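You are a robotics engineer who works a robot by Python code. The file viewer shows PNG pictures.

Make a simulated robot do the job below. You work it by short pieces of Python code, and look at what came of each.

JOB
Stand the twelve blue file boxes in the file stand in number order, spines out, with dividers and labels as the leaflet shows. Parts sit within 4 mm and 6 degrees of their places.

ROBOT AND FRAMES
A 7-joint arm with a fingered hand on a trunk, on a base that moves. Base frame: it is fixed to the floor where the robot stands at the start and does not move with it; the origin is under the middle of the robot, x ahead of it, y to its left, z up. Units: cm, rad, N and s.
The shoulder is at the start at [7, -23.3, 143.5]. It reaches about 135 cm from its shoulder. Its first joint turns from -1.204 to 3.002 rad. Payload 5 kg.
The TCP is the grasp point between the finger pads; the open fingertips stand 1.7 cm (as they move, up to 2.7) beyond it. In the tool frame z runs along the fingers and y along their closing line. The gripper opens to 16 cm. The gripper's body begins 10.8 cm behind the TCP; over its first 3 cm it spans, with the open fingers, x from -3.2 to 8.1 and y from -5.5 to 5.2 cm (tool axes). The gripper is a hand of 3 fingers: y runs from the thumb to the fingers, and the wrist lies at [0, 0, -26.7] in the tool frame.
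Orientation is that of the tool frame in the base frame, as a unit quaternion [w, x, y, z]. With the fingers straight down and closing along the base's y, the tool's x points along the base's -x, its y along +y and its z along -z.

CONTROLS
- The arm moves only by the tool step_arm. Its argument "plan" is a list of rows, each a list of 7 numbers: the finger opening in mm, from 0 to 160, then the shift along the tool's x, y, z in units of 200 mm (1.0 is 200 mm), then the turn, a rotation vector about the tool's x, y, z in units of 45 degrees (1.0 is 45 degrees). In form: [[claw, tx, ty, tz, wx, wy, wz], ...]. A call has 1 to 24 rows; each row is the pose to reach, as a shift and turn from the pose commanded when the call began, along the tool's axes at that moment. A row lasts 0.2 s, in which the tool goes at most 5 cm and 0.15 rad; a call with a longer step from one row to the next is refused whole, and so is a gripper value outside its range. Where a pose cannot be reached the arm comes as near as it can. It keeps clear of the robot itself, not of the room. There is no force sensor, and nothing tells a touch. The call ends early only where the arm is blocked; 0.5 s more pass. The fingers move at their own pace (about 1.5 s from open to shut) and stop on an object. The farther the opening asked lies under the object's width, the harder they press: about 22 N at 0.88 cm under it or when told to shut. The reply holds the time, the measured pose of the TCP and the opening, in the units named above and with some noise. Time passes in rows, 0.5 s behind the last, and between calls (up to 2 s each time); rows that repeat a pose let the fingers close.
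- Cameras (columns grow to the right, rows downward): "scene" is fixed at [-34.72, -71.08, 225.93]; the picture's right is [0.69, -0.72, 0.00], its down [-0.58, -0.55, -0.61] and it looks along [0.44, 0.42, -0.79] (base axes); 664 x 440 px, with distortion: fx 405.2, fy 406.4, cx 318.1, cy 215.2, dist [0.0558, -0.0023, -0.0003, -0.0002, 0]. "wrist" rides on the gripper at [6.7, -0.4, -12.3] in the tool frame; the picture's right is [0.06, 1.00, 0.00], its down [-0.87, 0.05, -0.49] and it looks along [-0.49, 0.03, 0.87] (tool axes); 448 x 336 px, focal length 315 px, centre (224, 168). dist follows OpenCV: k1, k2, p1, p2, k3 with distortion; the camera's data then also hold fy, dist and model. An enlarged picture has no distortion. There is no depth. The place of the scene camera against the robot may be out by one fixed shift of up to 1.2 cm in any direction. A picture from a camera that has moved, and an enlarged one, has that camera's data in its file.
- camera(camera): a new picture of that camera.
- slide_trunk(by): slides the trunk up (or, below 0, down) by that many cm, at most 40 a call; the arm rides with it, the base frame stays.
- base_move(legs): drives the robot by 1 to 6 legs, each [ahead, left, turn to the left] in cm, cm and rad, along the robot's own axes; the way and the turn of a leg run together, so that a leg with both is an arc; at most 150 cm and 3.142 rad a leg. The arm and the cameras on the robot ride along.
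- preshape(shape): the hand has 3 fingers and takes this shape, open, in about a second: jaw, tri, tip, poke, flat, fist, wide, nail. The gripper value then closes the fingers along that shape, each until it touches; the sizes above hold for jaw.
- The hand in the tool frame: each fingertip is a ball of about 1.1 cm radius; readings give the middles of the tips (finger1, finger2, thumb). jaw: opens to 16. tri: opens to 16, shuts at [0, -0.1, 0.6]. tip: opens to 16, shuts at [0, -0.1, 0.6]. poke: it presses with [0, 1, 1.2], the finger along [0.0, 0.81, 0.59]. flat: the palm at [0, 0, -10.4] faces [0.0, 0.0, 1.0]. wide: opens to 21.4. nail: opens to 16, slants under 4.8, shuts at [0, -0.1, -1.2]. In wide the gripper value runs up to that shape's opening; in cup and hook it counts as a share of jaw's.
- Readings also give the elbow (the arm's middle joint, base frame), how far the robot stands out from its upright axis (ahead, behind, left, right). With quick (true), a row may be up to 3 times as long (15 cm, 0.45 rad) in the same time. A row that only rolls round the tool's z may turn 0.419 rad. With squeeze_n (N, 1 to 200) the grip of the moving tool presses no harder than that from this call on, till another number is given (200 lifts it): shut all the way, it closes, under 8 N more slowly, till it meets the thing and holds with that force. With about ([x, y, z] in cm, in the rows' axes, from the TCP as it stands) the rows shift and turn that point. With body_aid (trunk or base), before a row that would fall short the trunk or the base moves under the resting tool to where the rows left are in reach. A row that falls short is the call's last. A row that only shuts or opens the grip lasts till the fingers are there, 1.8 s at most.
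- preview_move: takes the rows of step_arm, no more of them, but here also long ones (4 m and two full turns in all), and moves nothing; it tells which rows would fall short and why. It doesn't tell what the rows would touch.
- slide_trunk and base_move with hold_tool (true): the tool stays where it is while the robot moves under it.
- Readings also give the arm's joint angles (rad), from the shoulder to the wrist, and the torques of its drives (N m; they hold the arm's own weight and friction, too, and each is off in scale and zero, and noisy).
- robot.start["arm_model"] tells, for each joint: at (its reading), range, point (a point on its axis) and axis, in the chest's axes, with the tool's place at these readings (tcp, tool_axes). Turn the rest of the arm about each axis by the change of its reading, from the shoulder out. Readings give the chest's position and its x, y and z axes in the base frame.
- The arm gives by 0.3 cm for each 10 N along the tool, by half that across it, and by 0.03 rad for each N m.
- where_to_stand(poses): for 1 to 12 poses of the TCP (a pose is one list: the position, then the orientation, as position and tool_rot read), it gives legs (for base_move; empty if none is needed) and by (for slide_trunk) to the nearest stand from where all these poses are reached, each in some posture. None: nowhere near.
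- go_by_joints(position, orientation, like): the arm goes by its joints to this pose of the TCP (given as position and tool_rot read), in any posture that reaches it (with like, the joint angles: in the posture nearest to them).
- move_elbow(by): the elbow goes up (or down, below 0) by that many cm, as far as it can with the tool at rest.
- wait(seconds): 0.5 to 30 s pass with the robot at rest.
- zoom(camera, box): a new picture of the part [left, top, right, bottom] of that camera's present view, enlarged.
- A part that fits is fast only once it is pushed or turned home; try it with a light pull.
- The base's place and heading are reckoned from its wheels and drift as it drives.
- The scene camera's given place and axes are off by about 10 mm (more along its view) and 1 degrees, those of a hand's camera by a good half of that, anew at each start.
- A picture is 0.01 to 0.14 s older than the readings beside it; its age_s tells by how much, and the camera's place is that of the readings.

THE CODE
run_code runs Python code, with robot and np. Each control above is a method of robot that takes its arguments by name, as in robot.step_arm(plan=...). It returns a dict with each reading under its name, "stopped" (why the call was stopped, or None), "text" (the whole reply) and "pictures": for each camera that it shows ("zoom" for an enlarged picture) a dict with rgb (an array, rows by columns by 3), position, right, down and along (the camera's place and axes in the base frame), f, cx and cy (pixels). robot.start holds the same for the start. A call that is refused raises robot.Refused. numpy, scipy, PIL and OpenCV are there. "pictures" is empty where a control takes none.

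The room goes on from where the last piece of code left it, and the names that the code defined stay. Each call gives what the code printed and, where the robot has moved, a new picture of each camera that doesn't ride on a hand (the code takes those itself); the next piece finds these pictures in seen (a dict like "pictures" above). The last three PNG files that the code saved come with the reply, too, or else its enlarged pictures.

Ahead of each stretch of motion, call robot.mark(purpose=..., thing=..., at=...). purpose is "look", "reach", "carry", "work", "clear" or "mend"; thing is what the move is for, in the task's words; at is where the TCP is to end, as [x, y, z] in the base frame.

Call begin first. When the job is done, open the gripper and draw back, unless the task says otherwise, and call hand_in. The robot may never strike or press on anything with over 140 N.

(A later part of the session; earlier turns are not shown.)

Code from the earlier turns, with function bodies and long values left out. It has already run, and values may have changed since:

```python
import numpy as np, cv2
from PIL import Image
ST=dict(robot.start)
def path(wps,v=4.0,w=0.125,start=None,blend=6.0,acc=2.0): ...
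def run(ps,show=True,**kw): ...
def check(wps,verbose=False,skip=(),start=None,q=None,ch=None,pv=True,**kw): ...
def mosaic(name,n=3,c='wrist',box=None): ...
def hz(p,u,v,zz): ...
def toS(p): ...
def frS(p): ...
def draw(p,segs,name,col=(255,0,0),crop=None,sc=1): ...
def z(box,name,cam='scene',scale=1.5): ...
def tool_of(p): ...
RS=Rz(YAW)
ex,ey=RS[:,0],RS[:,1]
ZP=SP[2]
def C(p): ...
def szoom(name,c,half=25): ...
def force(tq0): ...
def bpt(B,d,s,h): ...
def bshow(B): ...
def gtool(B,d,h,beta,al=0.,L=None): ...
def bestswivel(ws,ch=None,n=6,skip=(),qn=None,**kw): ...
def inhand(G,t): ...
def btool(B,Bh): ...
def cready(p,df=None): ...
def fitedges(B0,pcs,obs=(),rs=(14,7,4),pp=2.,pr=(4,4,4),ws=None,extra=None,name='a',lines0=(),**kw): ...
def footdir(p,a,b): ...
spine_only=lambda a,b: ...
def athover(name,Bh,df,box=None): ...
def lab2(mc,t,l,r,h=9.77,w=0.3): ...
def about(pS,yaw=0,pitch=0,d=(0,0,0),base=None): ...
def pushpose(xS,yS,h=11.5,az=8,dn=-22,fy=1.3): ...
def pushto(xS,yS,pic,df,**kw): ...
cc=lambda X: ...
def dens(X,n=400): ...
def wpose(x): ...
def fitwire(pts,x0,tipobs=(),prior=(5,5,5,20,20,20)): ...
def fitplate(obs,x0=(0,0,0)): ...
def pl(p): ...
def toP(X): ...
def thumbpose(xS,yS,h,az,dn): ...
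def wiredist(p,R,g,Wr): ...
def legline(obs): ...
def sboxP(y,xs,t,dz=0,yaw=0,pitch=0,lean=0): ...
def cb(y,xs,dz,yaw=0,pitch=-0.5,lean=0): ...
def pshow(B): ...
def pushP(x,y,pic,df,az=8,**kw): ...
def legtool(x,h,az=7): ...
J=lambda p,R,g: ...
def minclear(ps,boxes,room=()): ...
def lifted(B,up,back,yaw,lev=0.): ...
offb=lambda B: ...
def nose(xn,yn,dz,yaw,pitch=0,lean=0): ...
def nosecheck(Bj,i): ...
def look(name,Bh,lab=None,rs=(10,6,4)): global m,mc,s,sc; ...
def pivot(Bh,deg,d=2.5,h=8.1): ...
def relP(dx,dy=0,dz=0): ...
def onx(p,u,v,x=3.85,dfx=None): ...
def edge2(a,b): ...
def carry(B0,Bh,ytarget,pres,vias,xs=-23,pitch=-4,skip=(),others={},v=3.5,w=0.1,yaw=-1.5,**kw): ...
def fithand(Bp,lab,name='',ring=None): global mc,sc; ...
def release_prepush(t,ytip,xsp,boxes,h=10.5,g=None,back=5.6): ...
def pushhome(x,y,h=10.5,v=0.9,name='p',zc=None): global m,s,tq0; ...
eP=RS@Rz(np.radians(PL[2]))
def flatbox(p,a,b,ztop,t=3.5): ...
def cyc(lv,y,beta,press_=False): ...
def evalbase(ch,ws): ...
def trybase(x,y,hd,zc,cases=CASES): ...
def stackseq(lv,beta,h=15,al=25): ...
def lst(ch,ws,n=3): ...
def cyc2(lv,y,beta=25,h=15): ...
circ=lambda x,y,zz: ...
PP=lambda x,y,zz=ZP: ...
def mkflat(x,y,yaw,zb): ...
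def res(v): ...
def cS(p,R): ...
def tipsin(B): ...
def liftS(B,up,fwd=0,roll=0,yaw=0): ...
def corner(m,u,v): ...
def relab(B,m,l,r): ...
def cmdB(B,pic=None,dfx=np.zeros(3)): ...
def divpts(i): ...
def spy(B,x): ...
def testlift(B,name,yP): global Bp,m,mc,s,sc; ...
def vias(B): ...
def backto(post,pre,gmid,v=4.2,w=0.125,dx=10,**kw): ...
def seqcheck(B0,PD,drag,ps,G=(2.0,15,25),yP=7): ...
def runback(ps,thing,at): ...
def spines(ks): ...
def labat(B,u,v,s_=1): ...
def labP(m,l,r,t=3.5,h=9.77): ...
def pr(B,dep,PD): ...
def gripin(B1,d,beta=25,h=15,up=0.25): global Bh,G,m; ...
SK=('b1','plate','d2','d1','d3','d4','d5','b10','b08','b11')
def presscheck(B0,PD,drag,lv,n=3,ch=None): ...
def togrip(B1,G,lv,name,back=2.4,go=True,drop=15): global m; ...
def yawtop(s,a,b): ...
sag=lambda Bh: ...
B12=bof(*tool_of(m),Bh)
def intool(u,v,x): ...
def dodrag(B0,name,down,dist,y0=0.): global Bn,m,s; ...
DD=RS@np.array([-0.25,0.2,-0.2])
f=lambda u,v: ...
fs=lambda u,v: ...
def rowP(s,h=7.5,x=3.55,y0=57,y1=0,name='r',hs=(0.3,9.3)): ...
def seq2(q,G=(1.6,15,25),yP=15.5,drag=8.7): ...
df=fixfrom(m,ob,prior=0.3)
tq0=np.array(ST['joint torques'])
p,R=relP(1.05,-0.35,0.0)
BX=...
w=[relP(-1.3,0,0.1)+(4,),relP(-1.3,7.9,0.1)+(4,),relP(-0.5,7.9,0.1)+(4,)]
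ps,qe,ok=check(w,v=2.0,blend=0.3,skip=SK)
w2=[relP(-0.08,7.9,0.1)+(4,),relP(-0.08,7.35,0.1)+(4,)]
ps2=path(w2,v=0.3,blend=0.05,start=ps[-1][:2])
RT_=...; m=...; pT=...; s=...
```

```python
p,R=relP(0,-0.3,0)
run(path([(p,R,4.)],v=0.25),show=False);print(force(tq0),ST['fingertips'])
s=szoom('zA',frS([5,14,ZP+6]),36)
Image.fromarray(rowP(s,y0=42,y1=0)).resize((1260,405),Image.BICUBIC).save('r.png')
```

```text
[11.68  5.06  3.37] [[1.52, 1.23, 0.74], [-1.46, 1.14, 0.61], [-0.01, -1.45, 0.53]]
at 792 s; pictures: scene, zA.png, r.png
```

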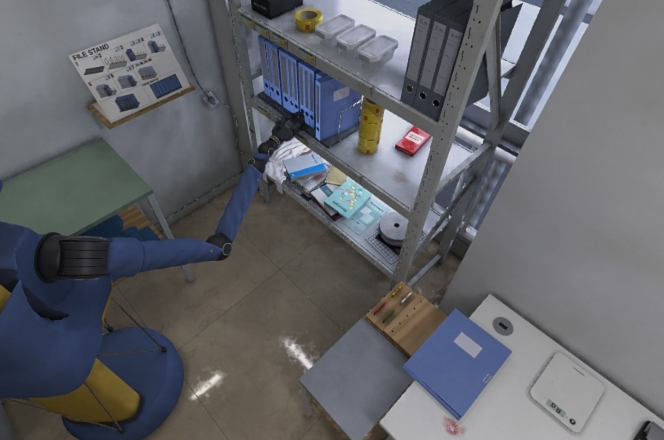

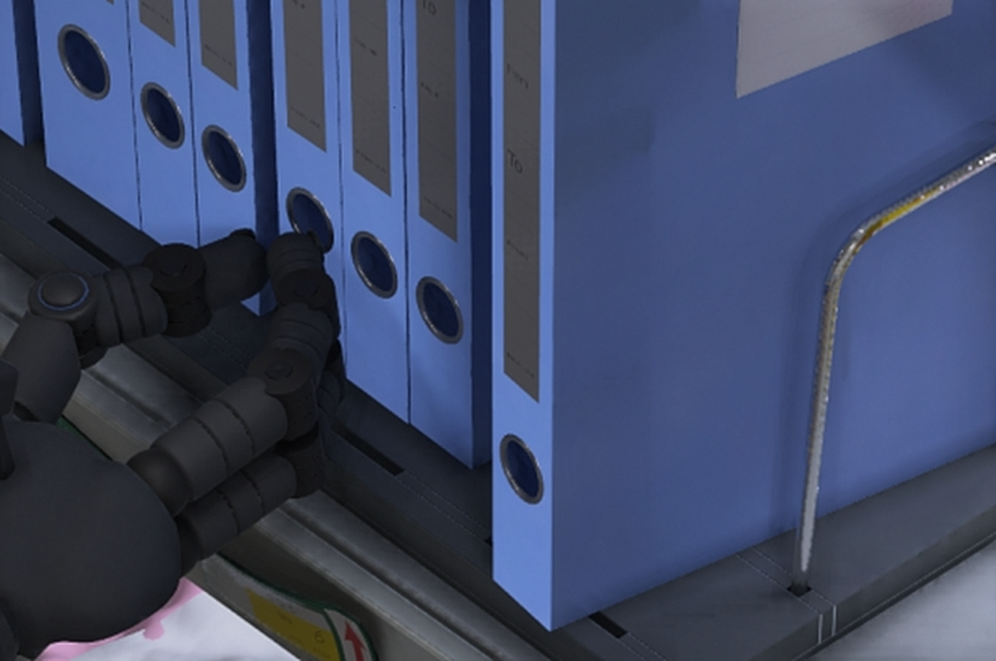

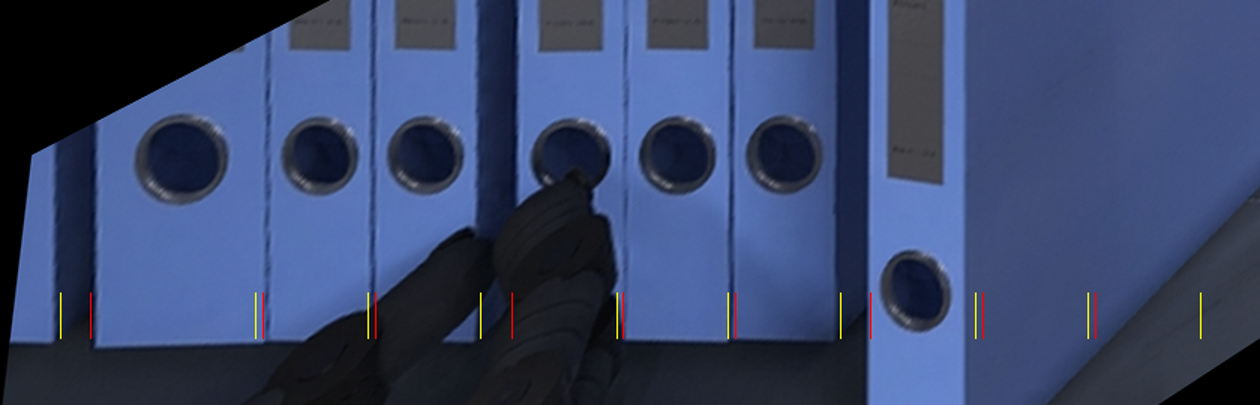

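```python
w=[relP(-2.0,0,0)+(4,),relP(-4.6,-6,0)+(4,),relP(-4.6,-15.2,0)+(4,)]
ps,qe,ok=check(w,v=2.6,blend=0.5,skip=SK)
c=minclear([(p+df,R,g_) for p,R,g_ in ps[1:]],BX,('mid','plate','tape'))
robot.mark(purpose='reach',thing='file box A-11',at=list(map(float,w[-1][0])))
if ok and c>0.5:
    run(ps);m=mosaic('a');s=szoom('zA',frS([5,10,ZP+6]),36)
    pT,RT_=tool_of(m);print([toP(pT+df+RT_@np.array(t)) for t in ST['fingertips']])
```

```text
rows 9 min self 15.4 margin 0.96 err 0.000 clr 9 mid 14 qend [ 0.33  0.66  0.32  1.43  0.1  -0.33  2.  ]
every row is in reach
{6: (3.2, 0, 16), 7: (2.1, 0, 8), 8: (2.1, 0, 8), 9: (3.6, 1, 8), 10: (4.4, 4, 8), 11: (0.9, 7, 8), 'mid': (2.2, 0, 12), 'plate': (1.2, 0, 10), 'tape': (16.0, 7, 10)}
t 793.8 pos [77.28 31.81 96.17] err [-0.12 -0.24  0.17] [-0.03 -0.09 -0.02] open 0.28 elbow [4.04, 15.8, 74.81] q [ 0.33  0.65  0.33  1.46  0.09 -0.34  1.99]
[array([-2.35,  7.24, 97.84]), array([-1.92,  7.23, 94.94]), array([-2.91,  9.86, 96.3 ])]
at 794 s; pictures: scene, a.png, zA.png
```

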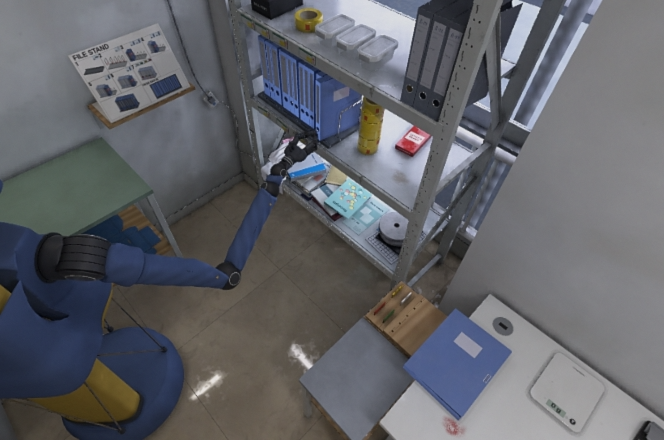

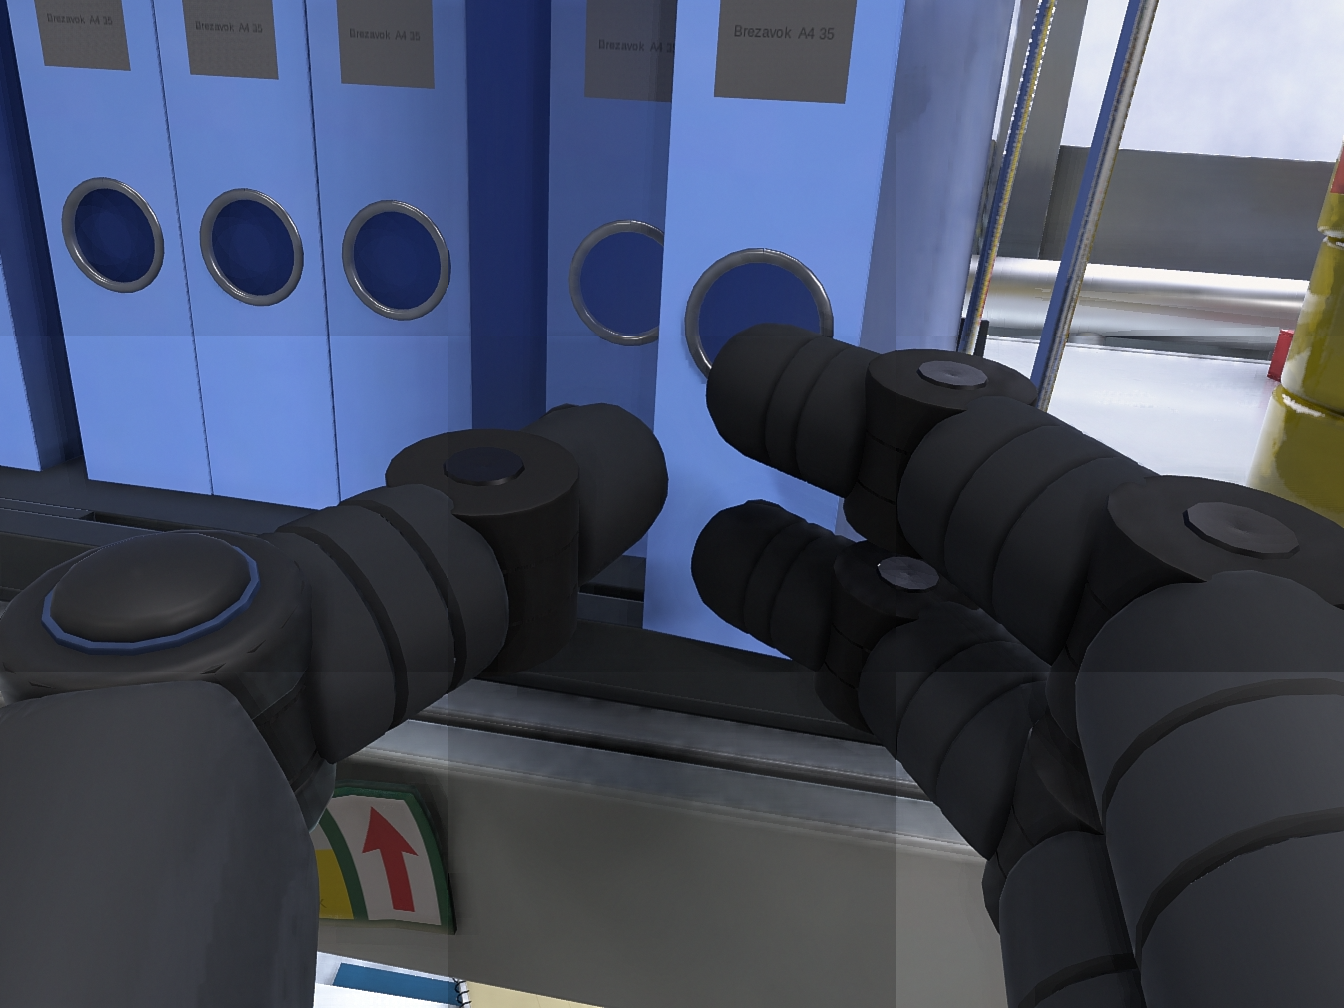

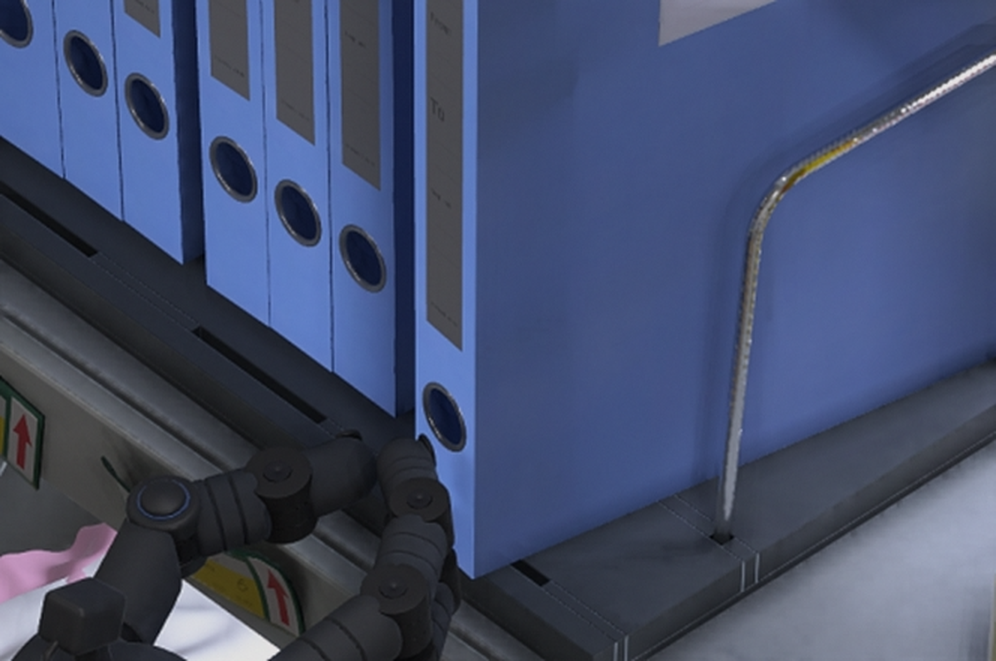

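```python
print('A11',labP(m,(714,96),(845,103)),'A09',labP(m,(342,83),(434,88)),'A10 left',onx(m,549,200,3.7))
s2=szoom('zB',PP(23,2,ZP+7),16)
w2=z([310,0,360,125],'zC',cam='wrist',scale=2)
```

```text
A11 (array([0.58, 7.88, 0.12]), array([ 0. , -0.7, -0. ,  0.8,  0.8])) A09 (array([ 4.17, 16.55,  0.04]), array([ 0. , -0.4, -0. ,  0.4,  0.3])) A10 left [12.77 99.78]
at 794 s; pictures: zB.png, zC.png
```

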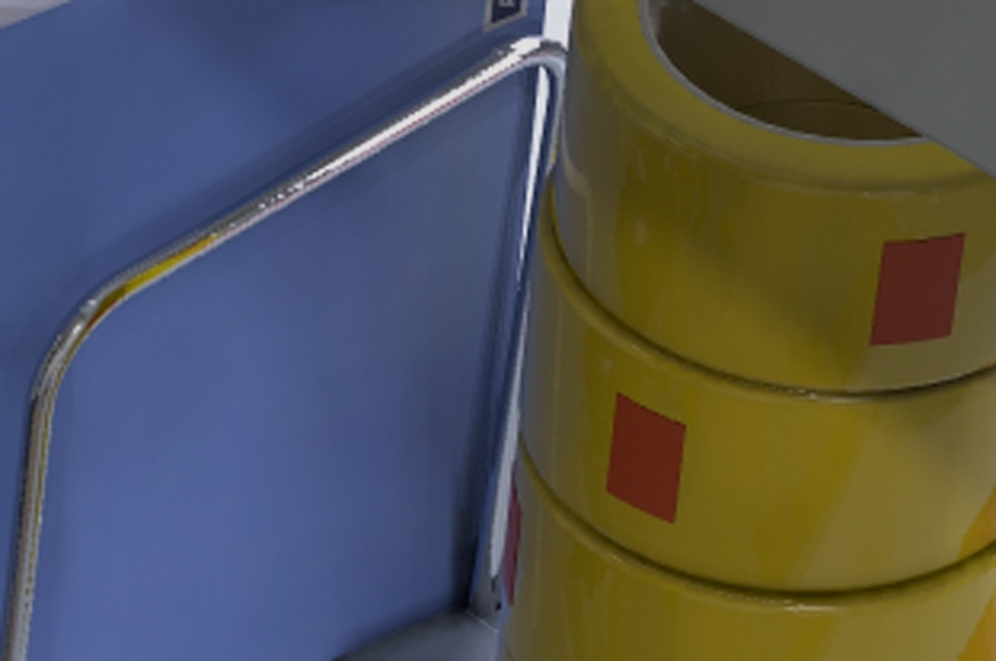

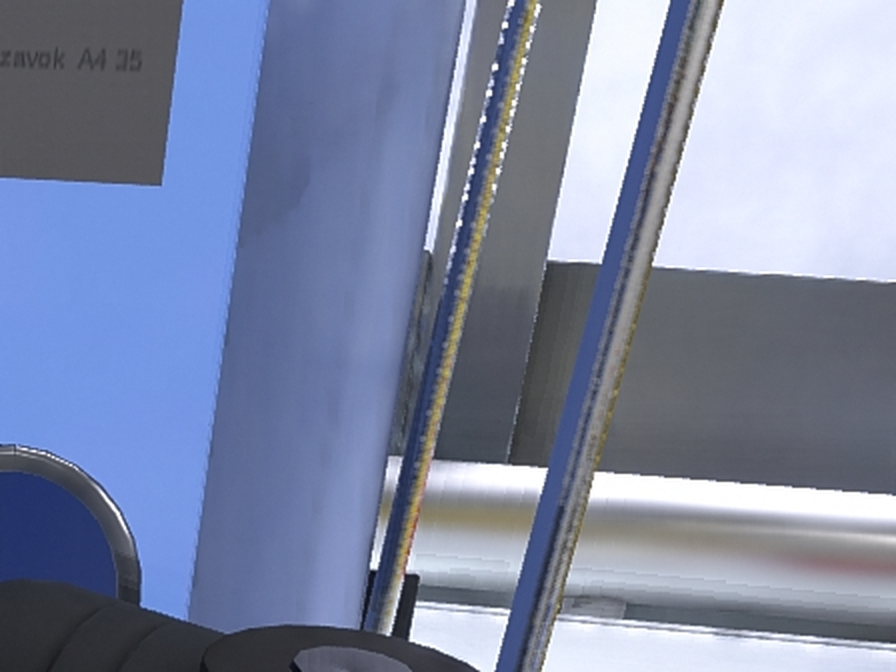

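```python
tq0=np.array(ST['joint torques'])
w=[relP(1.1,0.55,-0.1)+(4,),relP(3.7,0.85,-0.1)+(4,)]
robot.mark(purpose='work',thing='file box A-11',at=list(map(float,w[-1][0]+eP[:,0])))
run(path(w,v=0.7,blend=0.3),show=False);print(force(tq0),ST['fingertips'])
m=mosaic('a');s=szoom('zA',frS([5,10,ZP+6]),36)
pT,RT_=tool_of(m);print([toP(pT+df+RT_@np.array(t)) for t in ST['fingertips']])
Image.fromarray(rowP(s,y0=40,y1=-2)).resize((1260,405),Image.BICUBIC).save('r.png')
```

```text
[10.52  3.64  1.51] [[1.52, 1.23, 0.74], [-1.49, 1.23, 0.6], [-0.01, -1.45, 0.53]]
[array([ 1.58,  8.12, 97.77]), array([ 1.86,  8.19, 94.77]), array([ 1.03, 10.75, 96.23])]
at 796 s; pictures: scene, a.png, zA.png, r.png
```

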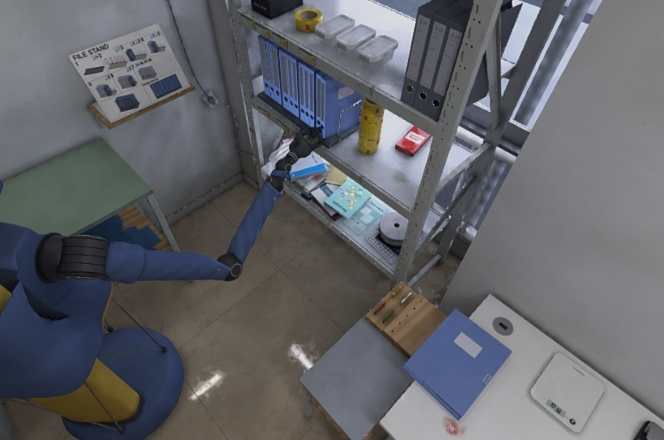

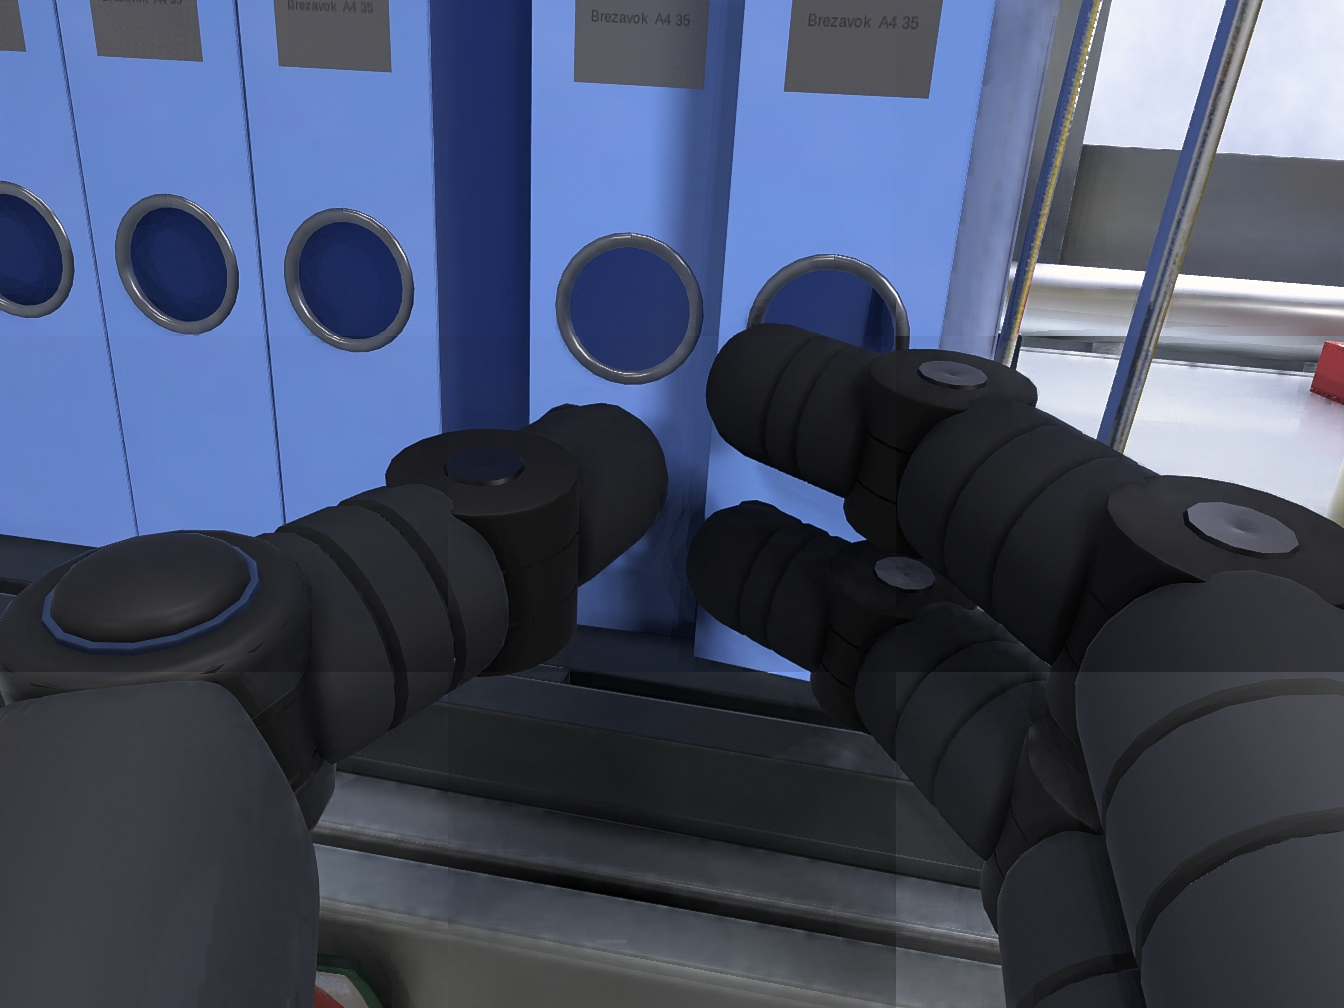

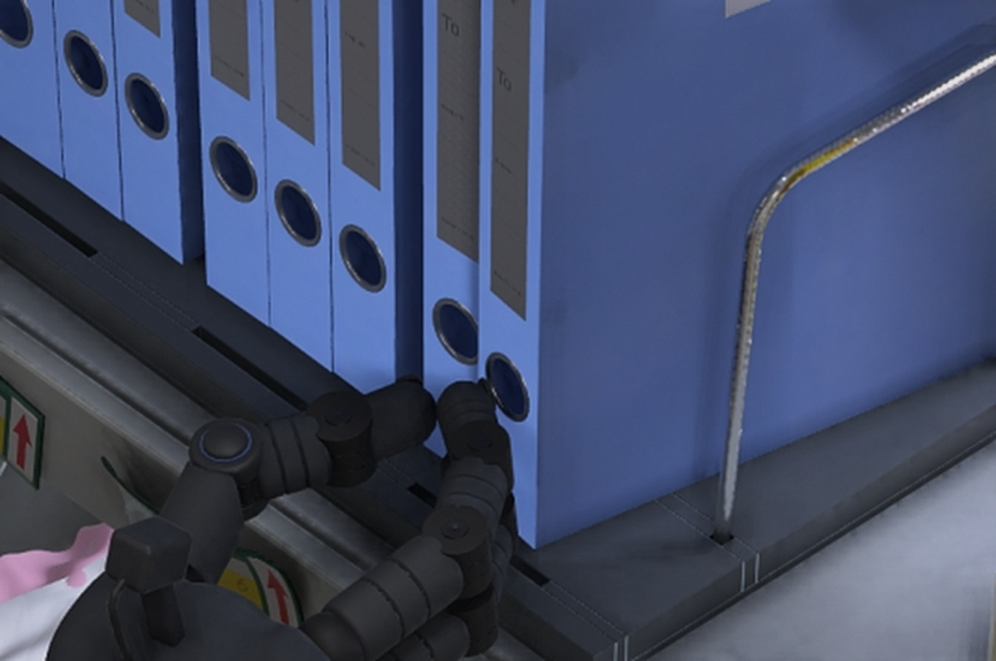

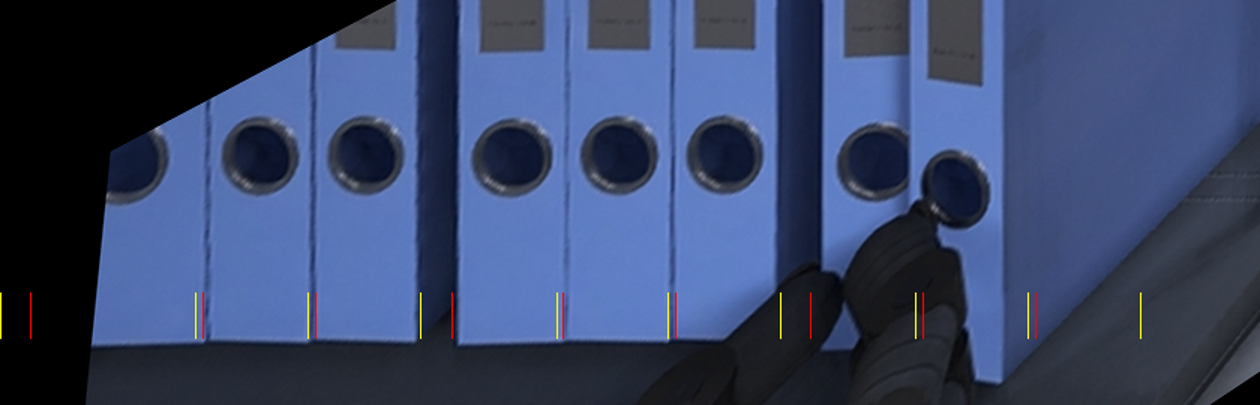

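```python
print('A11',labP(m,(785,91),(929,98)),'A10',labP(m,(575,81),(703,88)),'A09',labP(m,(279,66),(391,72)))
print('slot4 L (1.5,11.075)',toP(hz(m,569,677,ZP-df[2])+df))
fs=lambda u,v:toP(hz(s,u,v,ZP))[:2].round(2)
print('A11 R',fs(535,549),'A10 L',fs(424,446),'slot4 R',fs(545,582),'cover foot',fs(900,395),fs(995,365))
```

```text
A11 (array([3.41, 7.5 , 0.14]), array([ 0. , -0.8, -0. ,  0.8,  0.9])) A10 (array([ 4.06, 11.  ,  0.13]), array([ 0. , -1. , -0. ,  1. ,  0.9])) A09 (array([ 4.45, 16.53,  0.1 ]), array([-0. , -0.3,  0. ,  0.3,  0.7]))
slot4 L (1.5,11.075) [ 1.94 11.25 91.97]
A11 R [2.57 5.54] A10 L [ 3.39 12.4 ] slot4 R [1.63 4.01] cover foot [18.27  2.8 ] [22.07  1.66]
at 796 s; pictures: none, as the robot has not moved
```

```python
w=[relP(1.05,-0.2,0)+(4,),relP(1.08,0.75,0)+(4,)]
robot.mark(purpose='work',thing='file box A-11',at=list(map(float,w[-1][0])))
run(path(w,v=0.4,blend=0.1),show=False);print(force(tq0),ST['fingertips'])
m=mosaic('a');s=szoom('zA',frS([5,10,ZP+6]),36)
pT,RT_=tool_of(m);print([toP(pT+df+RT_@np.array(t)) for t in ST['fingertips']])
Image.fromarray(rowP(s,y0=40,y1=-2)).resize((1260,405),Image.BICUBIC).save('r.png')
```

```text
[9.93 3.94 0.63] [[1.52, 1.23, 0.74], [-1.53, 1.36, 0.56], [-0.01, -1.45, 0.53]]
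[array([ 2.51,  8.82, 97.79]), array([ 2.79,  8.75, 94.75]), array([ 1.96, 11.44, 96.25])]
at 798 s; pictures: scene, a.png, zA.png, r.png
```

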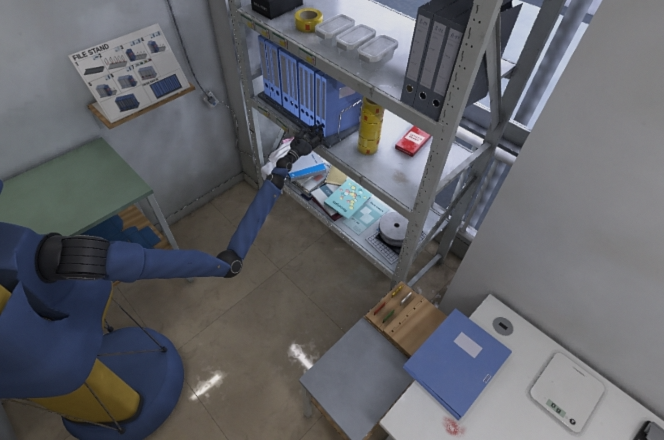

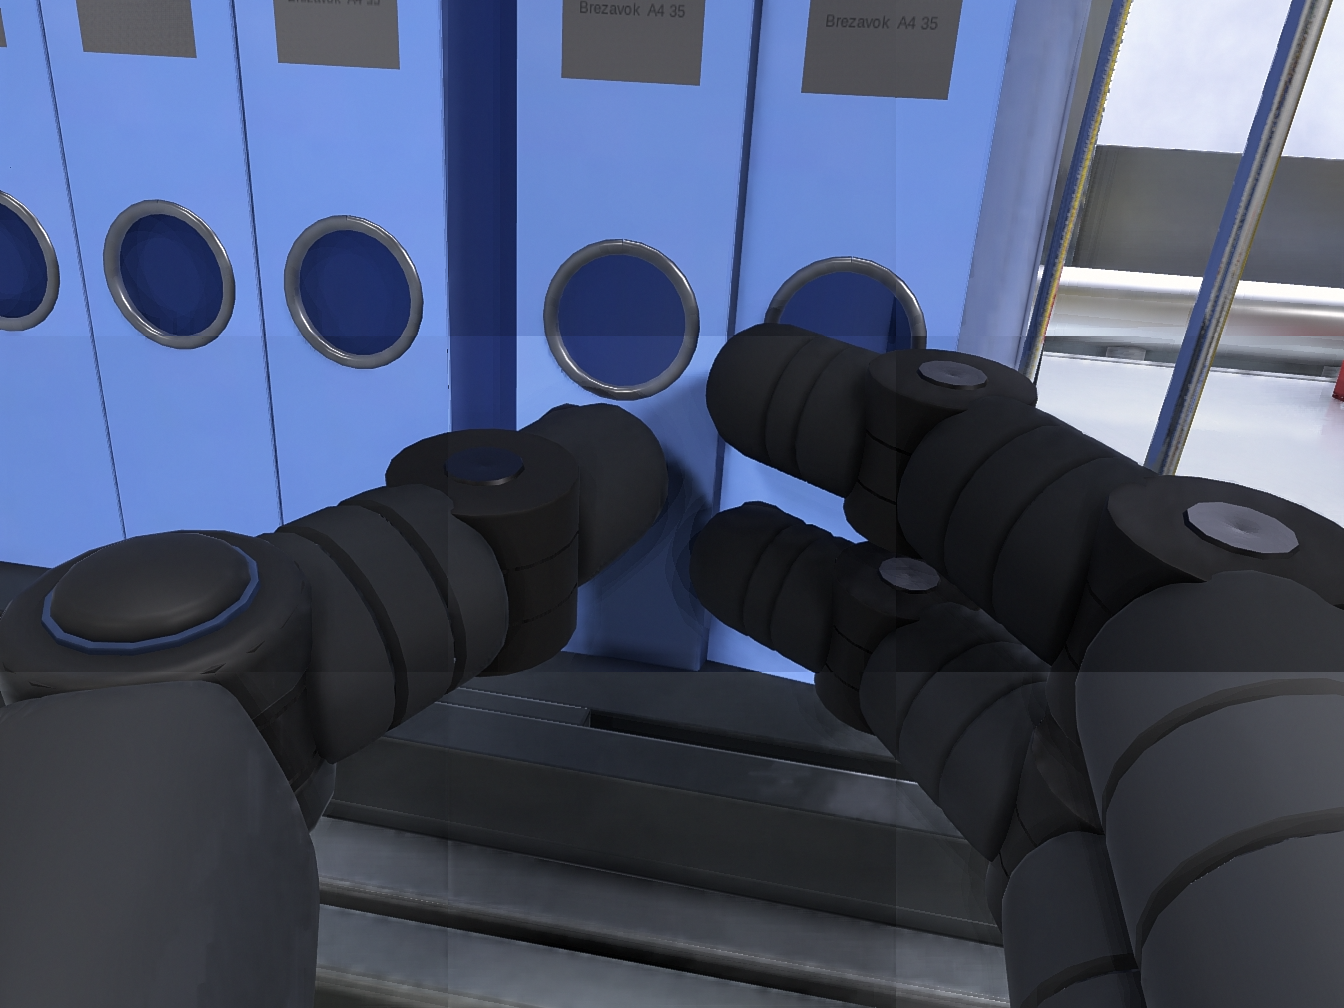

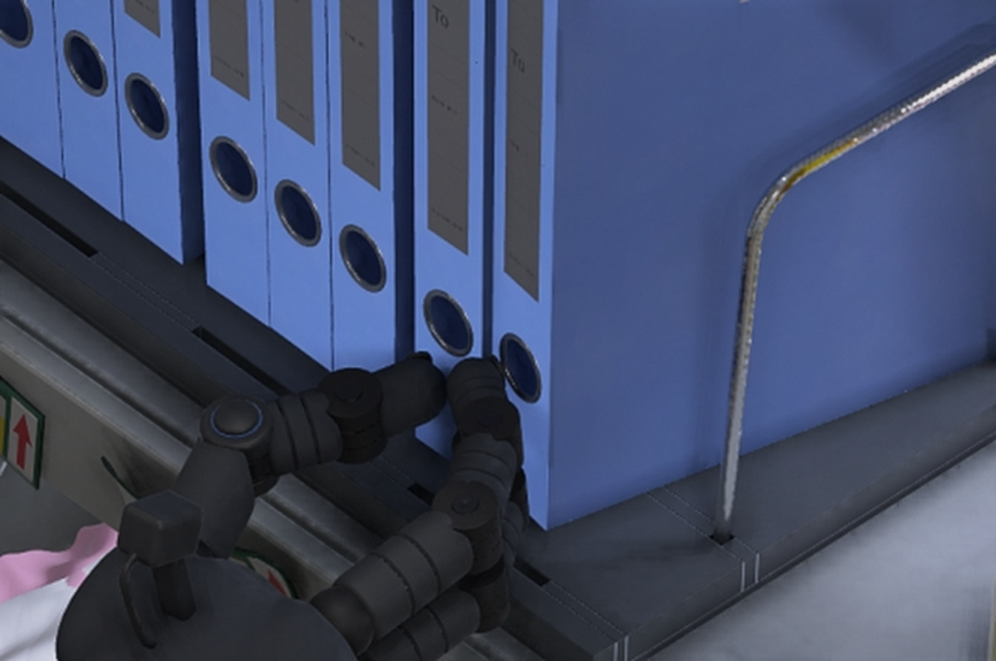

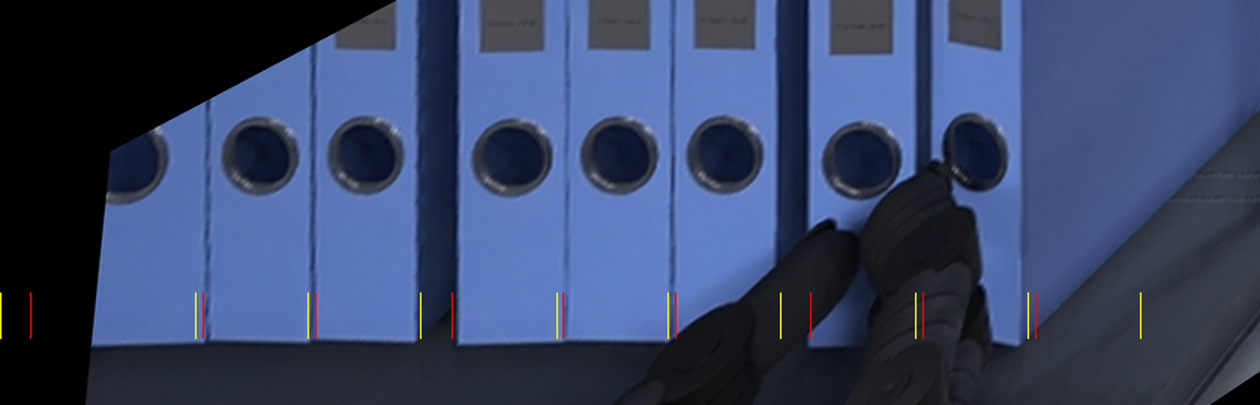

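```python
sB=z([390,295,540,425],'zB',scale=2);sc=cready(sB,-RS@np.array([0,-0.15,0]));bshow(B12)
Bf=fitedges(B12,[sc],rs=(10,6,4),name='b',pr=(2,0.3,3),extra=lambda B:[(toS(bpt(B,0,1,15))[2]-toS(bpt(B12,0,1,15))[2])*20])
G=(1.45,15,25);Bh_=inhand(G,3.5);gp,gR=gtool(B12,*G)
ws=[(gp+ey*3.4,gR),(gp,gR),btool(liftS(B12,3.5,0.3,-4),Bh_),btool(liftS(B12,8,12,-4),Bh_)]
Qs=bestswivel(ws,n=8,skip=('b12','desk'))
```

```text
flat: spine corner (cover) [-49.44 -89.51  76.47] open corner [ -49.46 -113.16   76.81] centre [ -33.45 -101.38   74.87] yaw -0.1 rise d/h 0.8 -0.1
edges 90 within 2px 67 pts [0.2] sd [0.08 0.06 0.08] [0.86 0.25 0.22]
  flat: spine corner (cover) [-49.47 -89.22  76.46] open corner [ -49.69 -112.84   77.51] centre [ -33.58 -101.26   75.23] yaw -0.5 rise d/h 2.5 -0.0
cost 0.4 [ 0.16  0.7   1.6   0.95  0.32 -0.   -0.2 ] m 0.60 self 16.6 clr 9.4 err 0.0 end [ 0.22  0.58  1.49  1.25  0.41 -0.11 -0.3 ]
cost 0.4 [ 0.36  0.72  1.83  0.97  0.11  0.06 -0.53] m 0.62 self 16.7 clr 9.4 err 0.0 end [ 0.47  0.58  1.7   1.27  0.16 -0.04 -0.6 ]
cost 0.4 [-0.04  0.71  1.37  0.93  0.51 -0.12  0.12] m 0.57 self 17.3 clr 9.4 err 0.0 end [-0.03  0.62  1.27  1.23  0.62 -0.24 -0.01]
cost 0.4 [-0.25  0.76  1.13  0.9   0.64 -0.28  0.44] m 0.54 self 18.4 clr 9.4 err 0.0 end [-0.28  0.69  1.07  1.2   0.8  -0.42  0.27]
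cost 0.4 [ 0.55  0.77  2.05  0.97 -0.12  0.06 -0.85] m 0.47 self 17.7 clr 9.4 err 0.0 end [ 0.71  0.63  1.9   1.27 -0.1  -0.03 -0.9 ]
cost 0.4 [-0.45  0.83  0.9   0.88  0.71 -0.49  0.76] m 0.53 self 20.0 clr 9.4 err 0.0 end [-0.53  0.8   0.87  1.18  0.91 -0.65  0.56]
cost 0.4 [ 0.74  0.86  2.28  0.95 -0.33 -0.   -1.18] m 0.24 self 19.4 clr 9.4 err 0.0 end [ 0.95  0.72  2.1   1.26 -0.35 -0.09 -1.2 ]
cost 0.4 [-0.65  0.92  0.7   0.89  0.7  -0.7   1.1 ] m 0.35 self 21.6 clr 9.4 err 0.0 end [-0.81  0.93  0.71  1.17  0.93 -0.9   0.89]
at 798 s; pictures: zB.png, b.png
```

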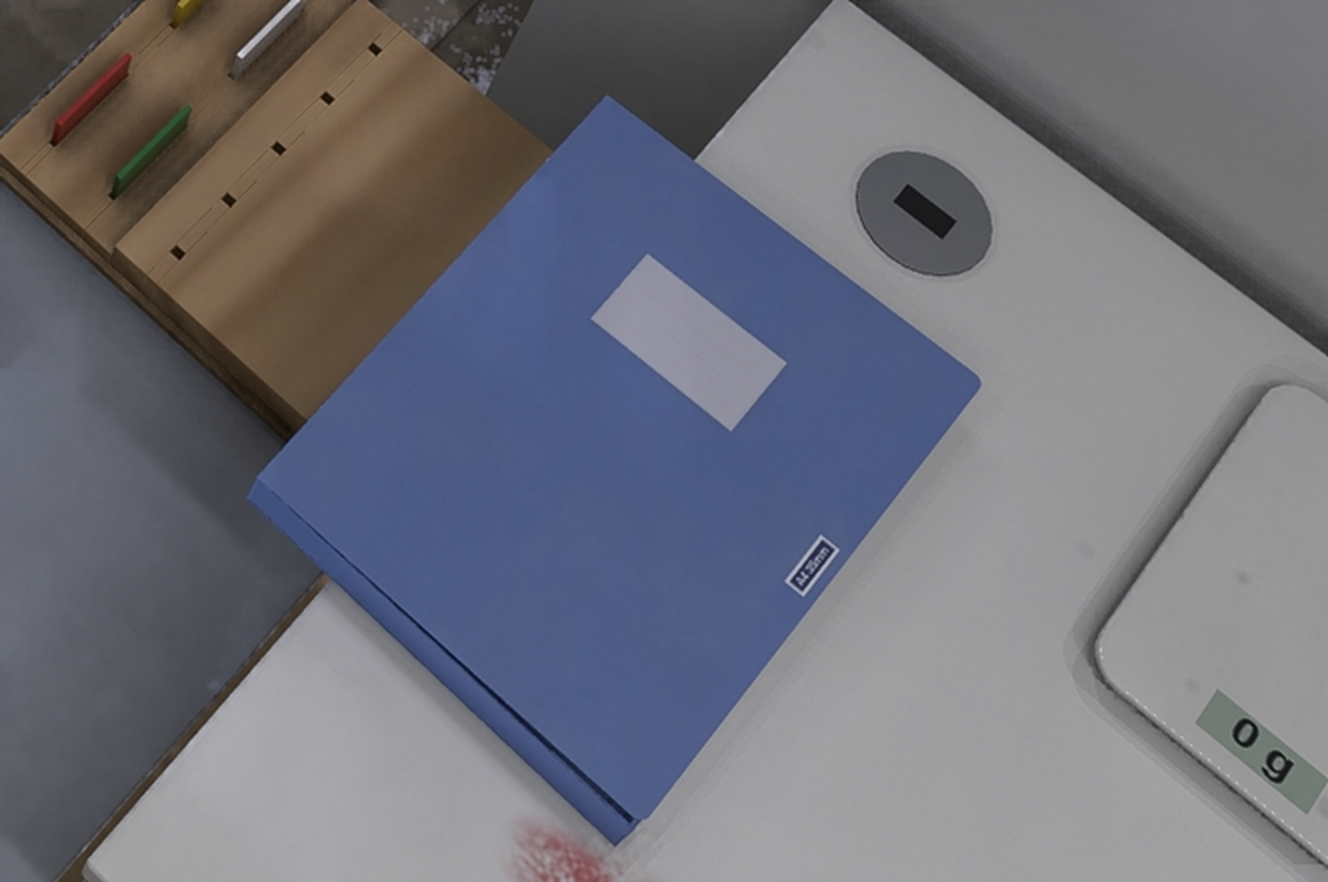

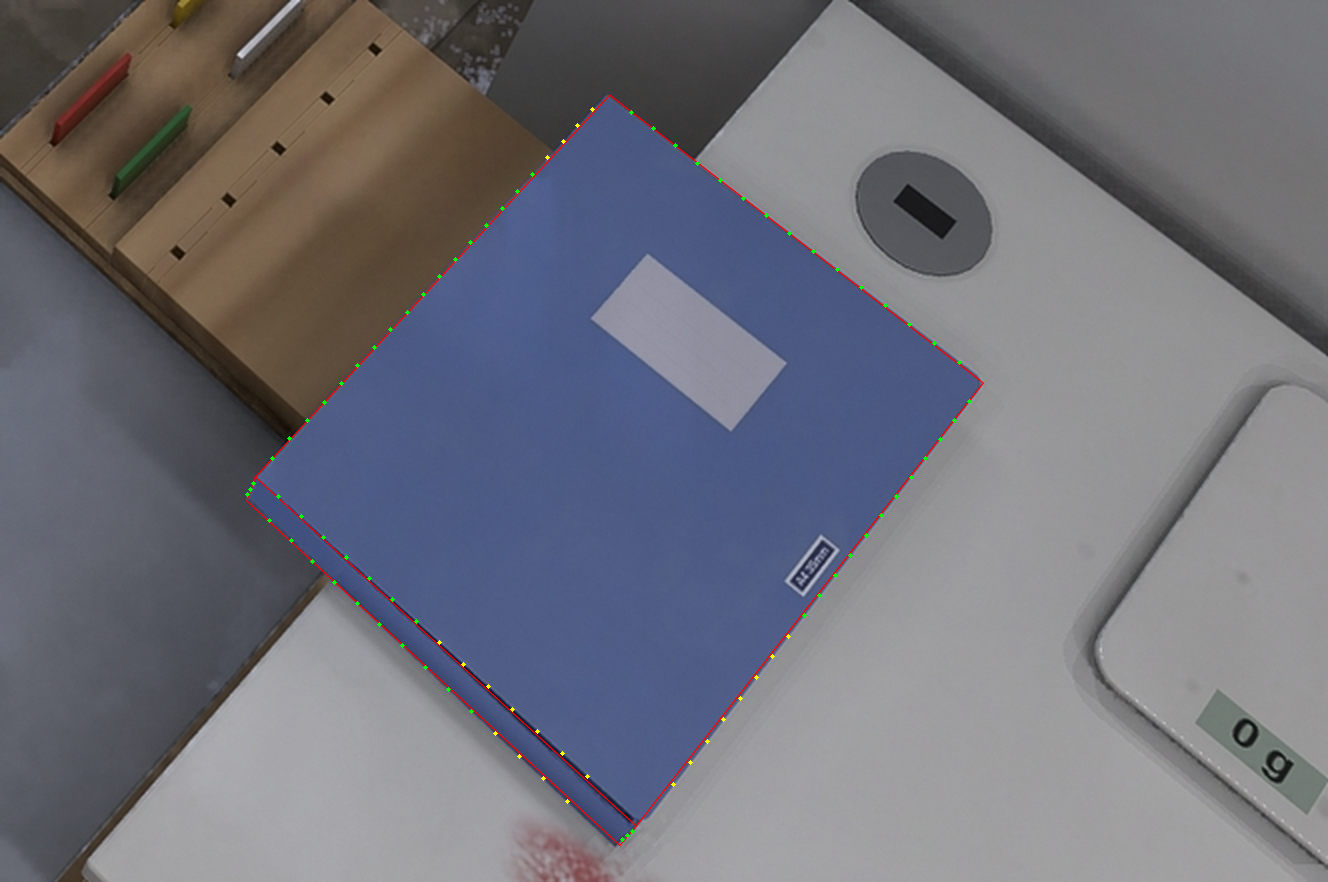

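```python
B1=mkflat(-49.45,-89.4,-0.2,73.0);gp,gR=gtool(B1,*G)
a=(gp+DD+ey*3.6,gR,46);a0=(gp+DD+ey*13+[0,0,1.0],gR,46)
pre=[relP(-2.0,0,0.3)+(4,),relP(-10,0,2.0)+(10,)]
ps,ok=backto([a0,a],pre,46,dx=14,qgoal=np.array([-0.15,0.7,1.25,1.0,0.6,-0.2,0.28]),wg=0.8)
c=minclear([(p-DD,R,g) for p,R,g in ps[-14:]],{12:B1},('stool','holder','desk','postR'))
_=check([(p,R,g) for p,R,g in ps[3::4]]+[ps[-1]],verbose=True,pv=False,skip=('b08','b10','b1','b11','plate'),v=4.2,blend=0.1)
```

```text
cost 2.8 margin 0.48 self 16.7 clr 7.4 err 0.0 qend [-0.49  0.83  0.88  0.91  0.72 -0.54  0.8 ]
  via [-27. -34.  92.] az -35 dn -26 y_z 0.53
rows 30 min self 16.6 margin 0.50 err 0.000 clr 8 holder 14 qend [-0.48  0.82  0.89  0.91  0.72 -0.53  0.79]
every row is in reach
{12: (1.1, 13, 8), 'stool': (11.2, 13, 20), 'holder': (5.9, 13, 20), 'desk': (7.0, 13, 16), 'postR': (23.2, 1, 16)}
0 [81. 33. 96.] [ 0.43  0.66  0.28  1.31  0.09 -0.28  1.97] e 0.00 self 17.3 elb [ 7. 18. 77.] clr 10 mid 14
3 [71. 31. 98.] [ 0.22  0.64  0.35  1.63  0.2  -0.45  1.91] e 0.00 self 16.9 elb [ 0. 14. 72.] clr 20 mid 14
6 [65. 21. 96.] [ 0.06  0.64  0.4   1.73  0.46 -0.48  1.66] e 0.00 self 17.0 elb [-5.  9. 71.] clr 25 mid 14
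9 [59. 10. 95.] [-0.08  0.63  0.45  1.76  0.69 -0.42  1.42] e 0.00 self 16.9 elb [-10.   5.  71.] clr 29 mid 14
12 [54. -1. 93.] [-0.19  0.62  0.52  1.74  0.86 -0.32  1.24] e 0.00 self 16.7 elb [-14.   2.  71.] clr 31 stool 5
15 [ 48. -12.  91.] [-0.28  0.61  0.6   1.67  0.97 -0.23  1.12] e 0.00 self 16.7 elb [-17.  -1.  71.] clr 30 stool 5
18 [ 45. -23.  87.] [-0.39  0.62  0.71  1.62  0.94 -0.4   0.97] e 0.00 self 17.0 elb [-20.  -4.  73.] clr 28 stool 7
21 [ 42. -34.  82.] [-0.46  0.66  0.78  1.5   0.92 -0.54  0.83] e 0.00 self 17.6 elb [-21.  -7.  75.] clr 20 holder 14
24 [ 40. -45.  78.] [-0.5   0.71  0.83  1.3   0.88 -0.61  0.74] e 0.00 self 18.6 elb [-20.  -9.  78.] clr 13 holder 14
27 [ 37. -57.  75.] [-0.49  0.8   0.86  1.02  0.79 -0.6   0.74] e 0.00 self 20.0 elb [-17. -11.  81.] clr 9 holder 14
29 [ 37. -60.  75.] [-0.48  0.83  0.88  0.91  0.72 -0.53  0.8 ] e 0.00 self 20.4 elb [-15. -11.  82.] clr 8 holder 14
rows 30 min self 16.7 margin 0.50 err 0.000 clr 8 holder 14 qend [-0.48  0.83  0.88  0.91  0.72 -0.53  0.8 ]
at 798 s; pictures: scene
```

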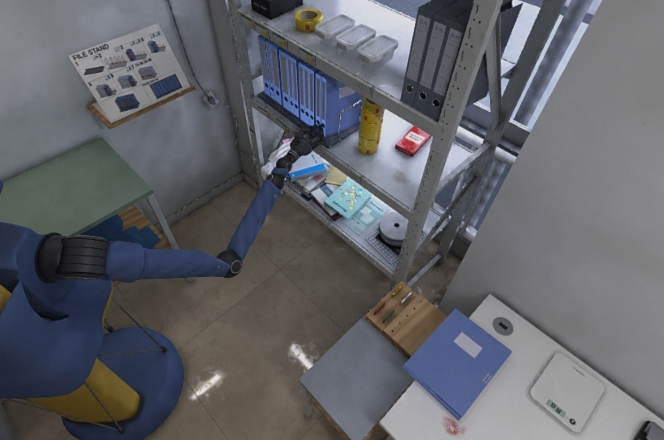

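```python
robot.mark(purpose='clear',thing='file box A-11',at=list(map(float,ps[5][0])))
if ok:
    runback(ps,'file box A-12',gp);m=mosaic('a');tipsin(B1);draw(m,[[bpt(B1,0,s_,h) for s_,h in((-1,0),(-1,32),(1,32),(1,0),(-1,0))]],'a')
    sA=z([250,50,370,150],'zA',scale=2)
    Image.fromarray(rowP(sA,y0=58,y1=-2)).save('r.png')
```

```text
t 805.0 pos [ 37.01 -60.8   74.82] err [ 0.11 -0.3   0.27] [ 0.27 -0.12  0.17] open 4.61 elbow [-15.57, -11.33, 81.97] q [-0.49  0.82  0.91  0.94  0.72 -0.54  0.77]
cmd-tool [-0.21  0.17 -0.22] [-0.09  0.04 -0.03]
  tip S [-33.11 -86.66  78.04] in box (d,left,h) [-2.8  -3.29 16.33]
  tip S [-35.79 -88.02  78.06] in box (d,left,h) [-1.43 -3.31 13.66]
  tip S [-34.44 -87.18  71.3 ] in box (d,left,h) [-2.28  3.45 15.  ]
at 805 s; pictures: scene, a.png, zA.png, r.png
```

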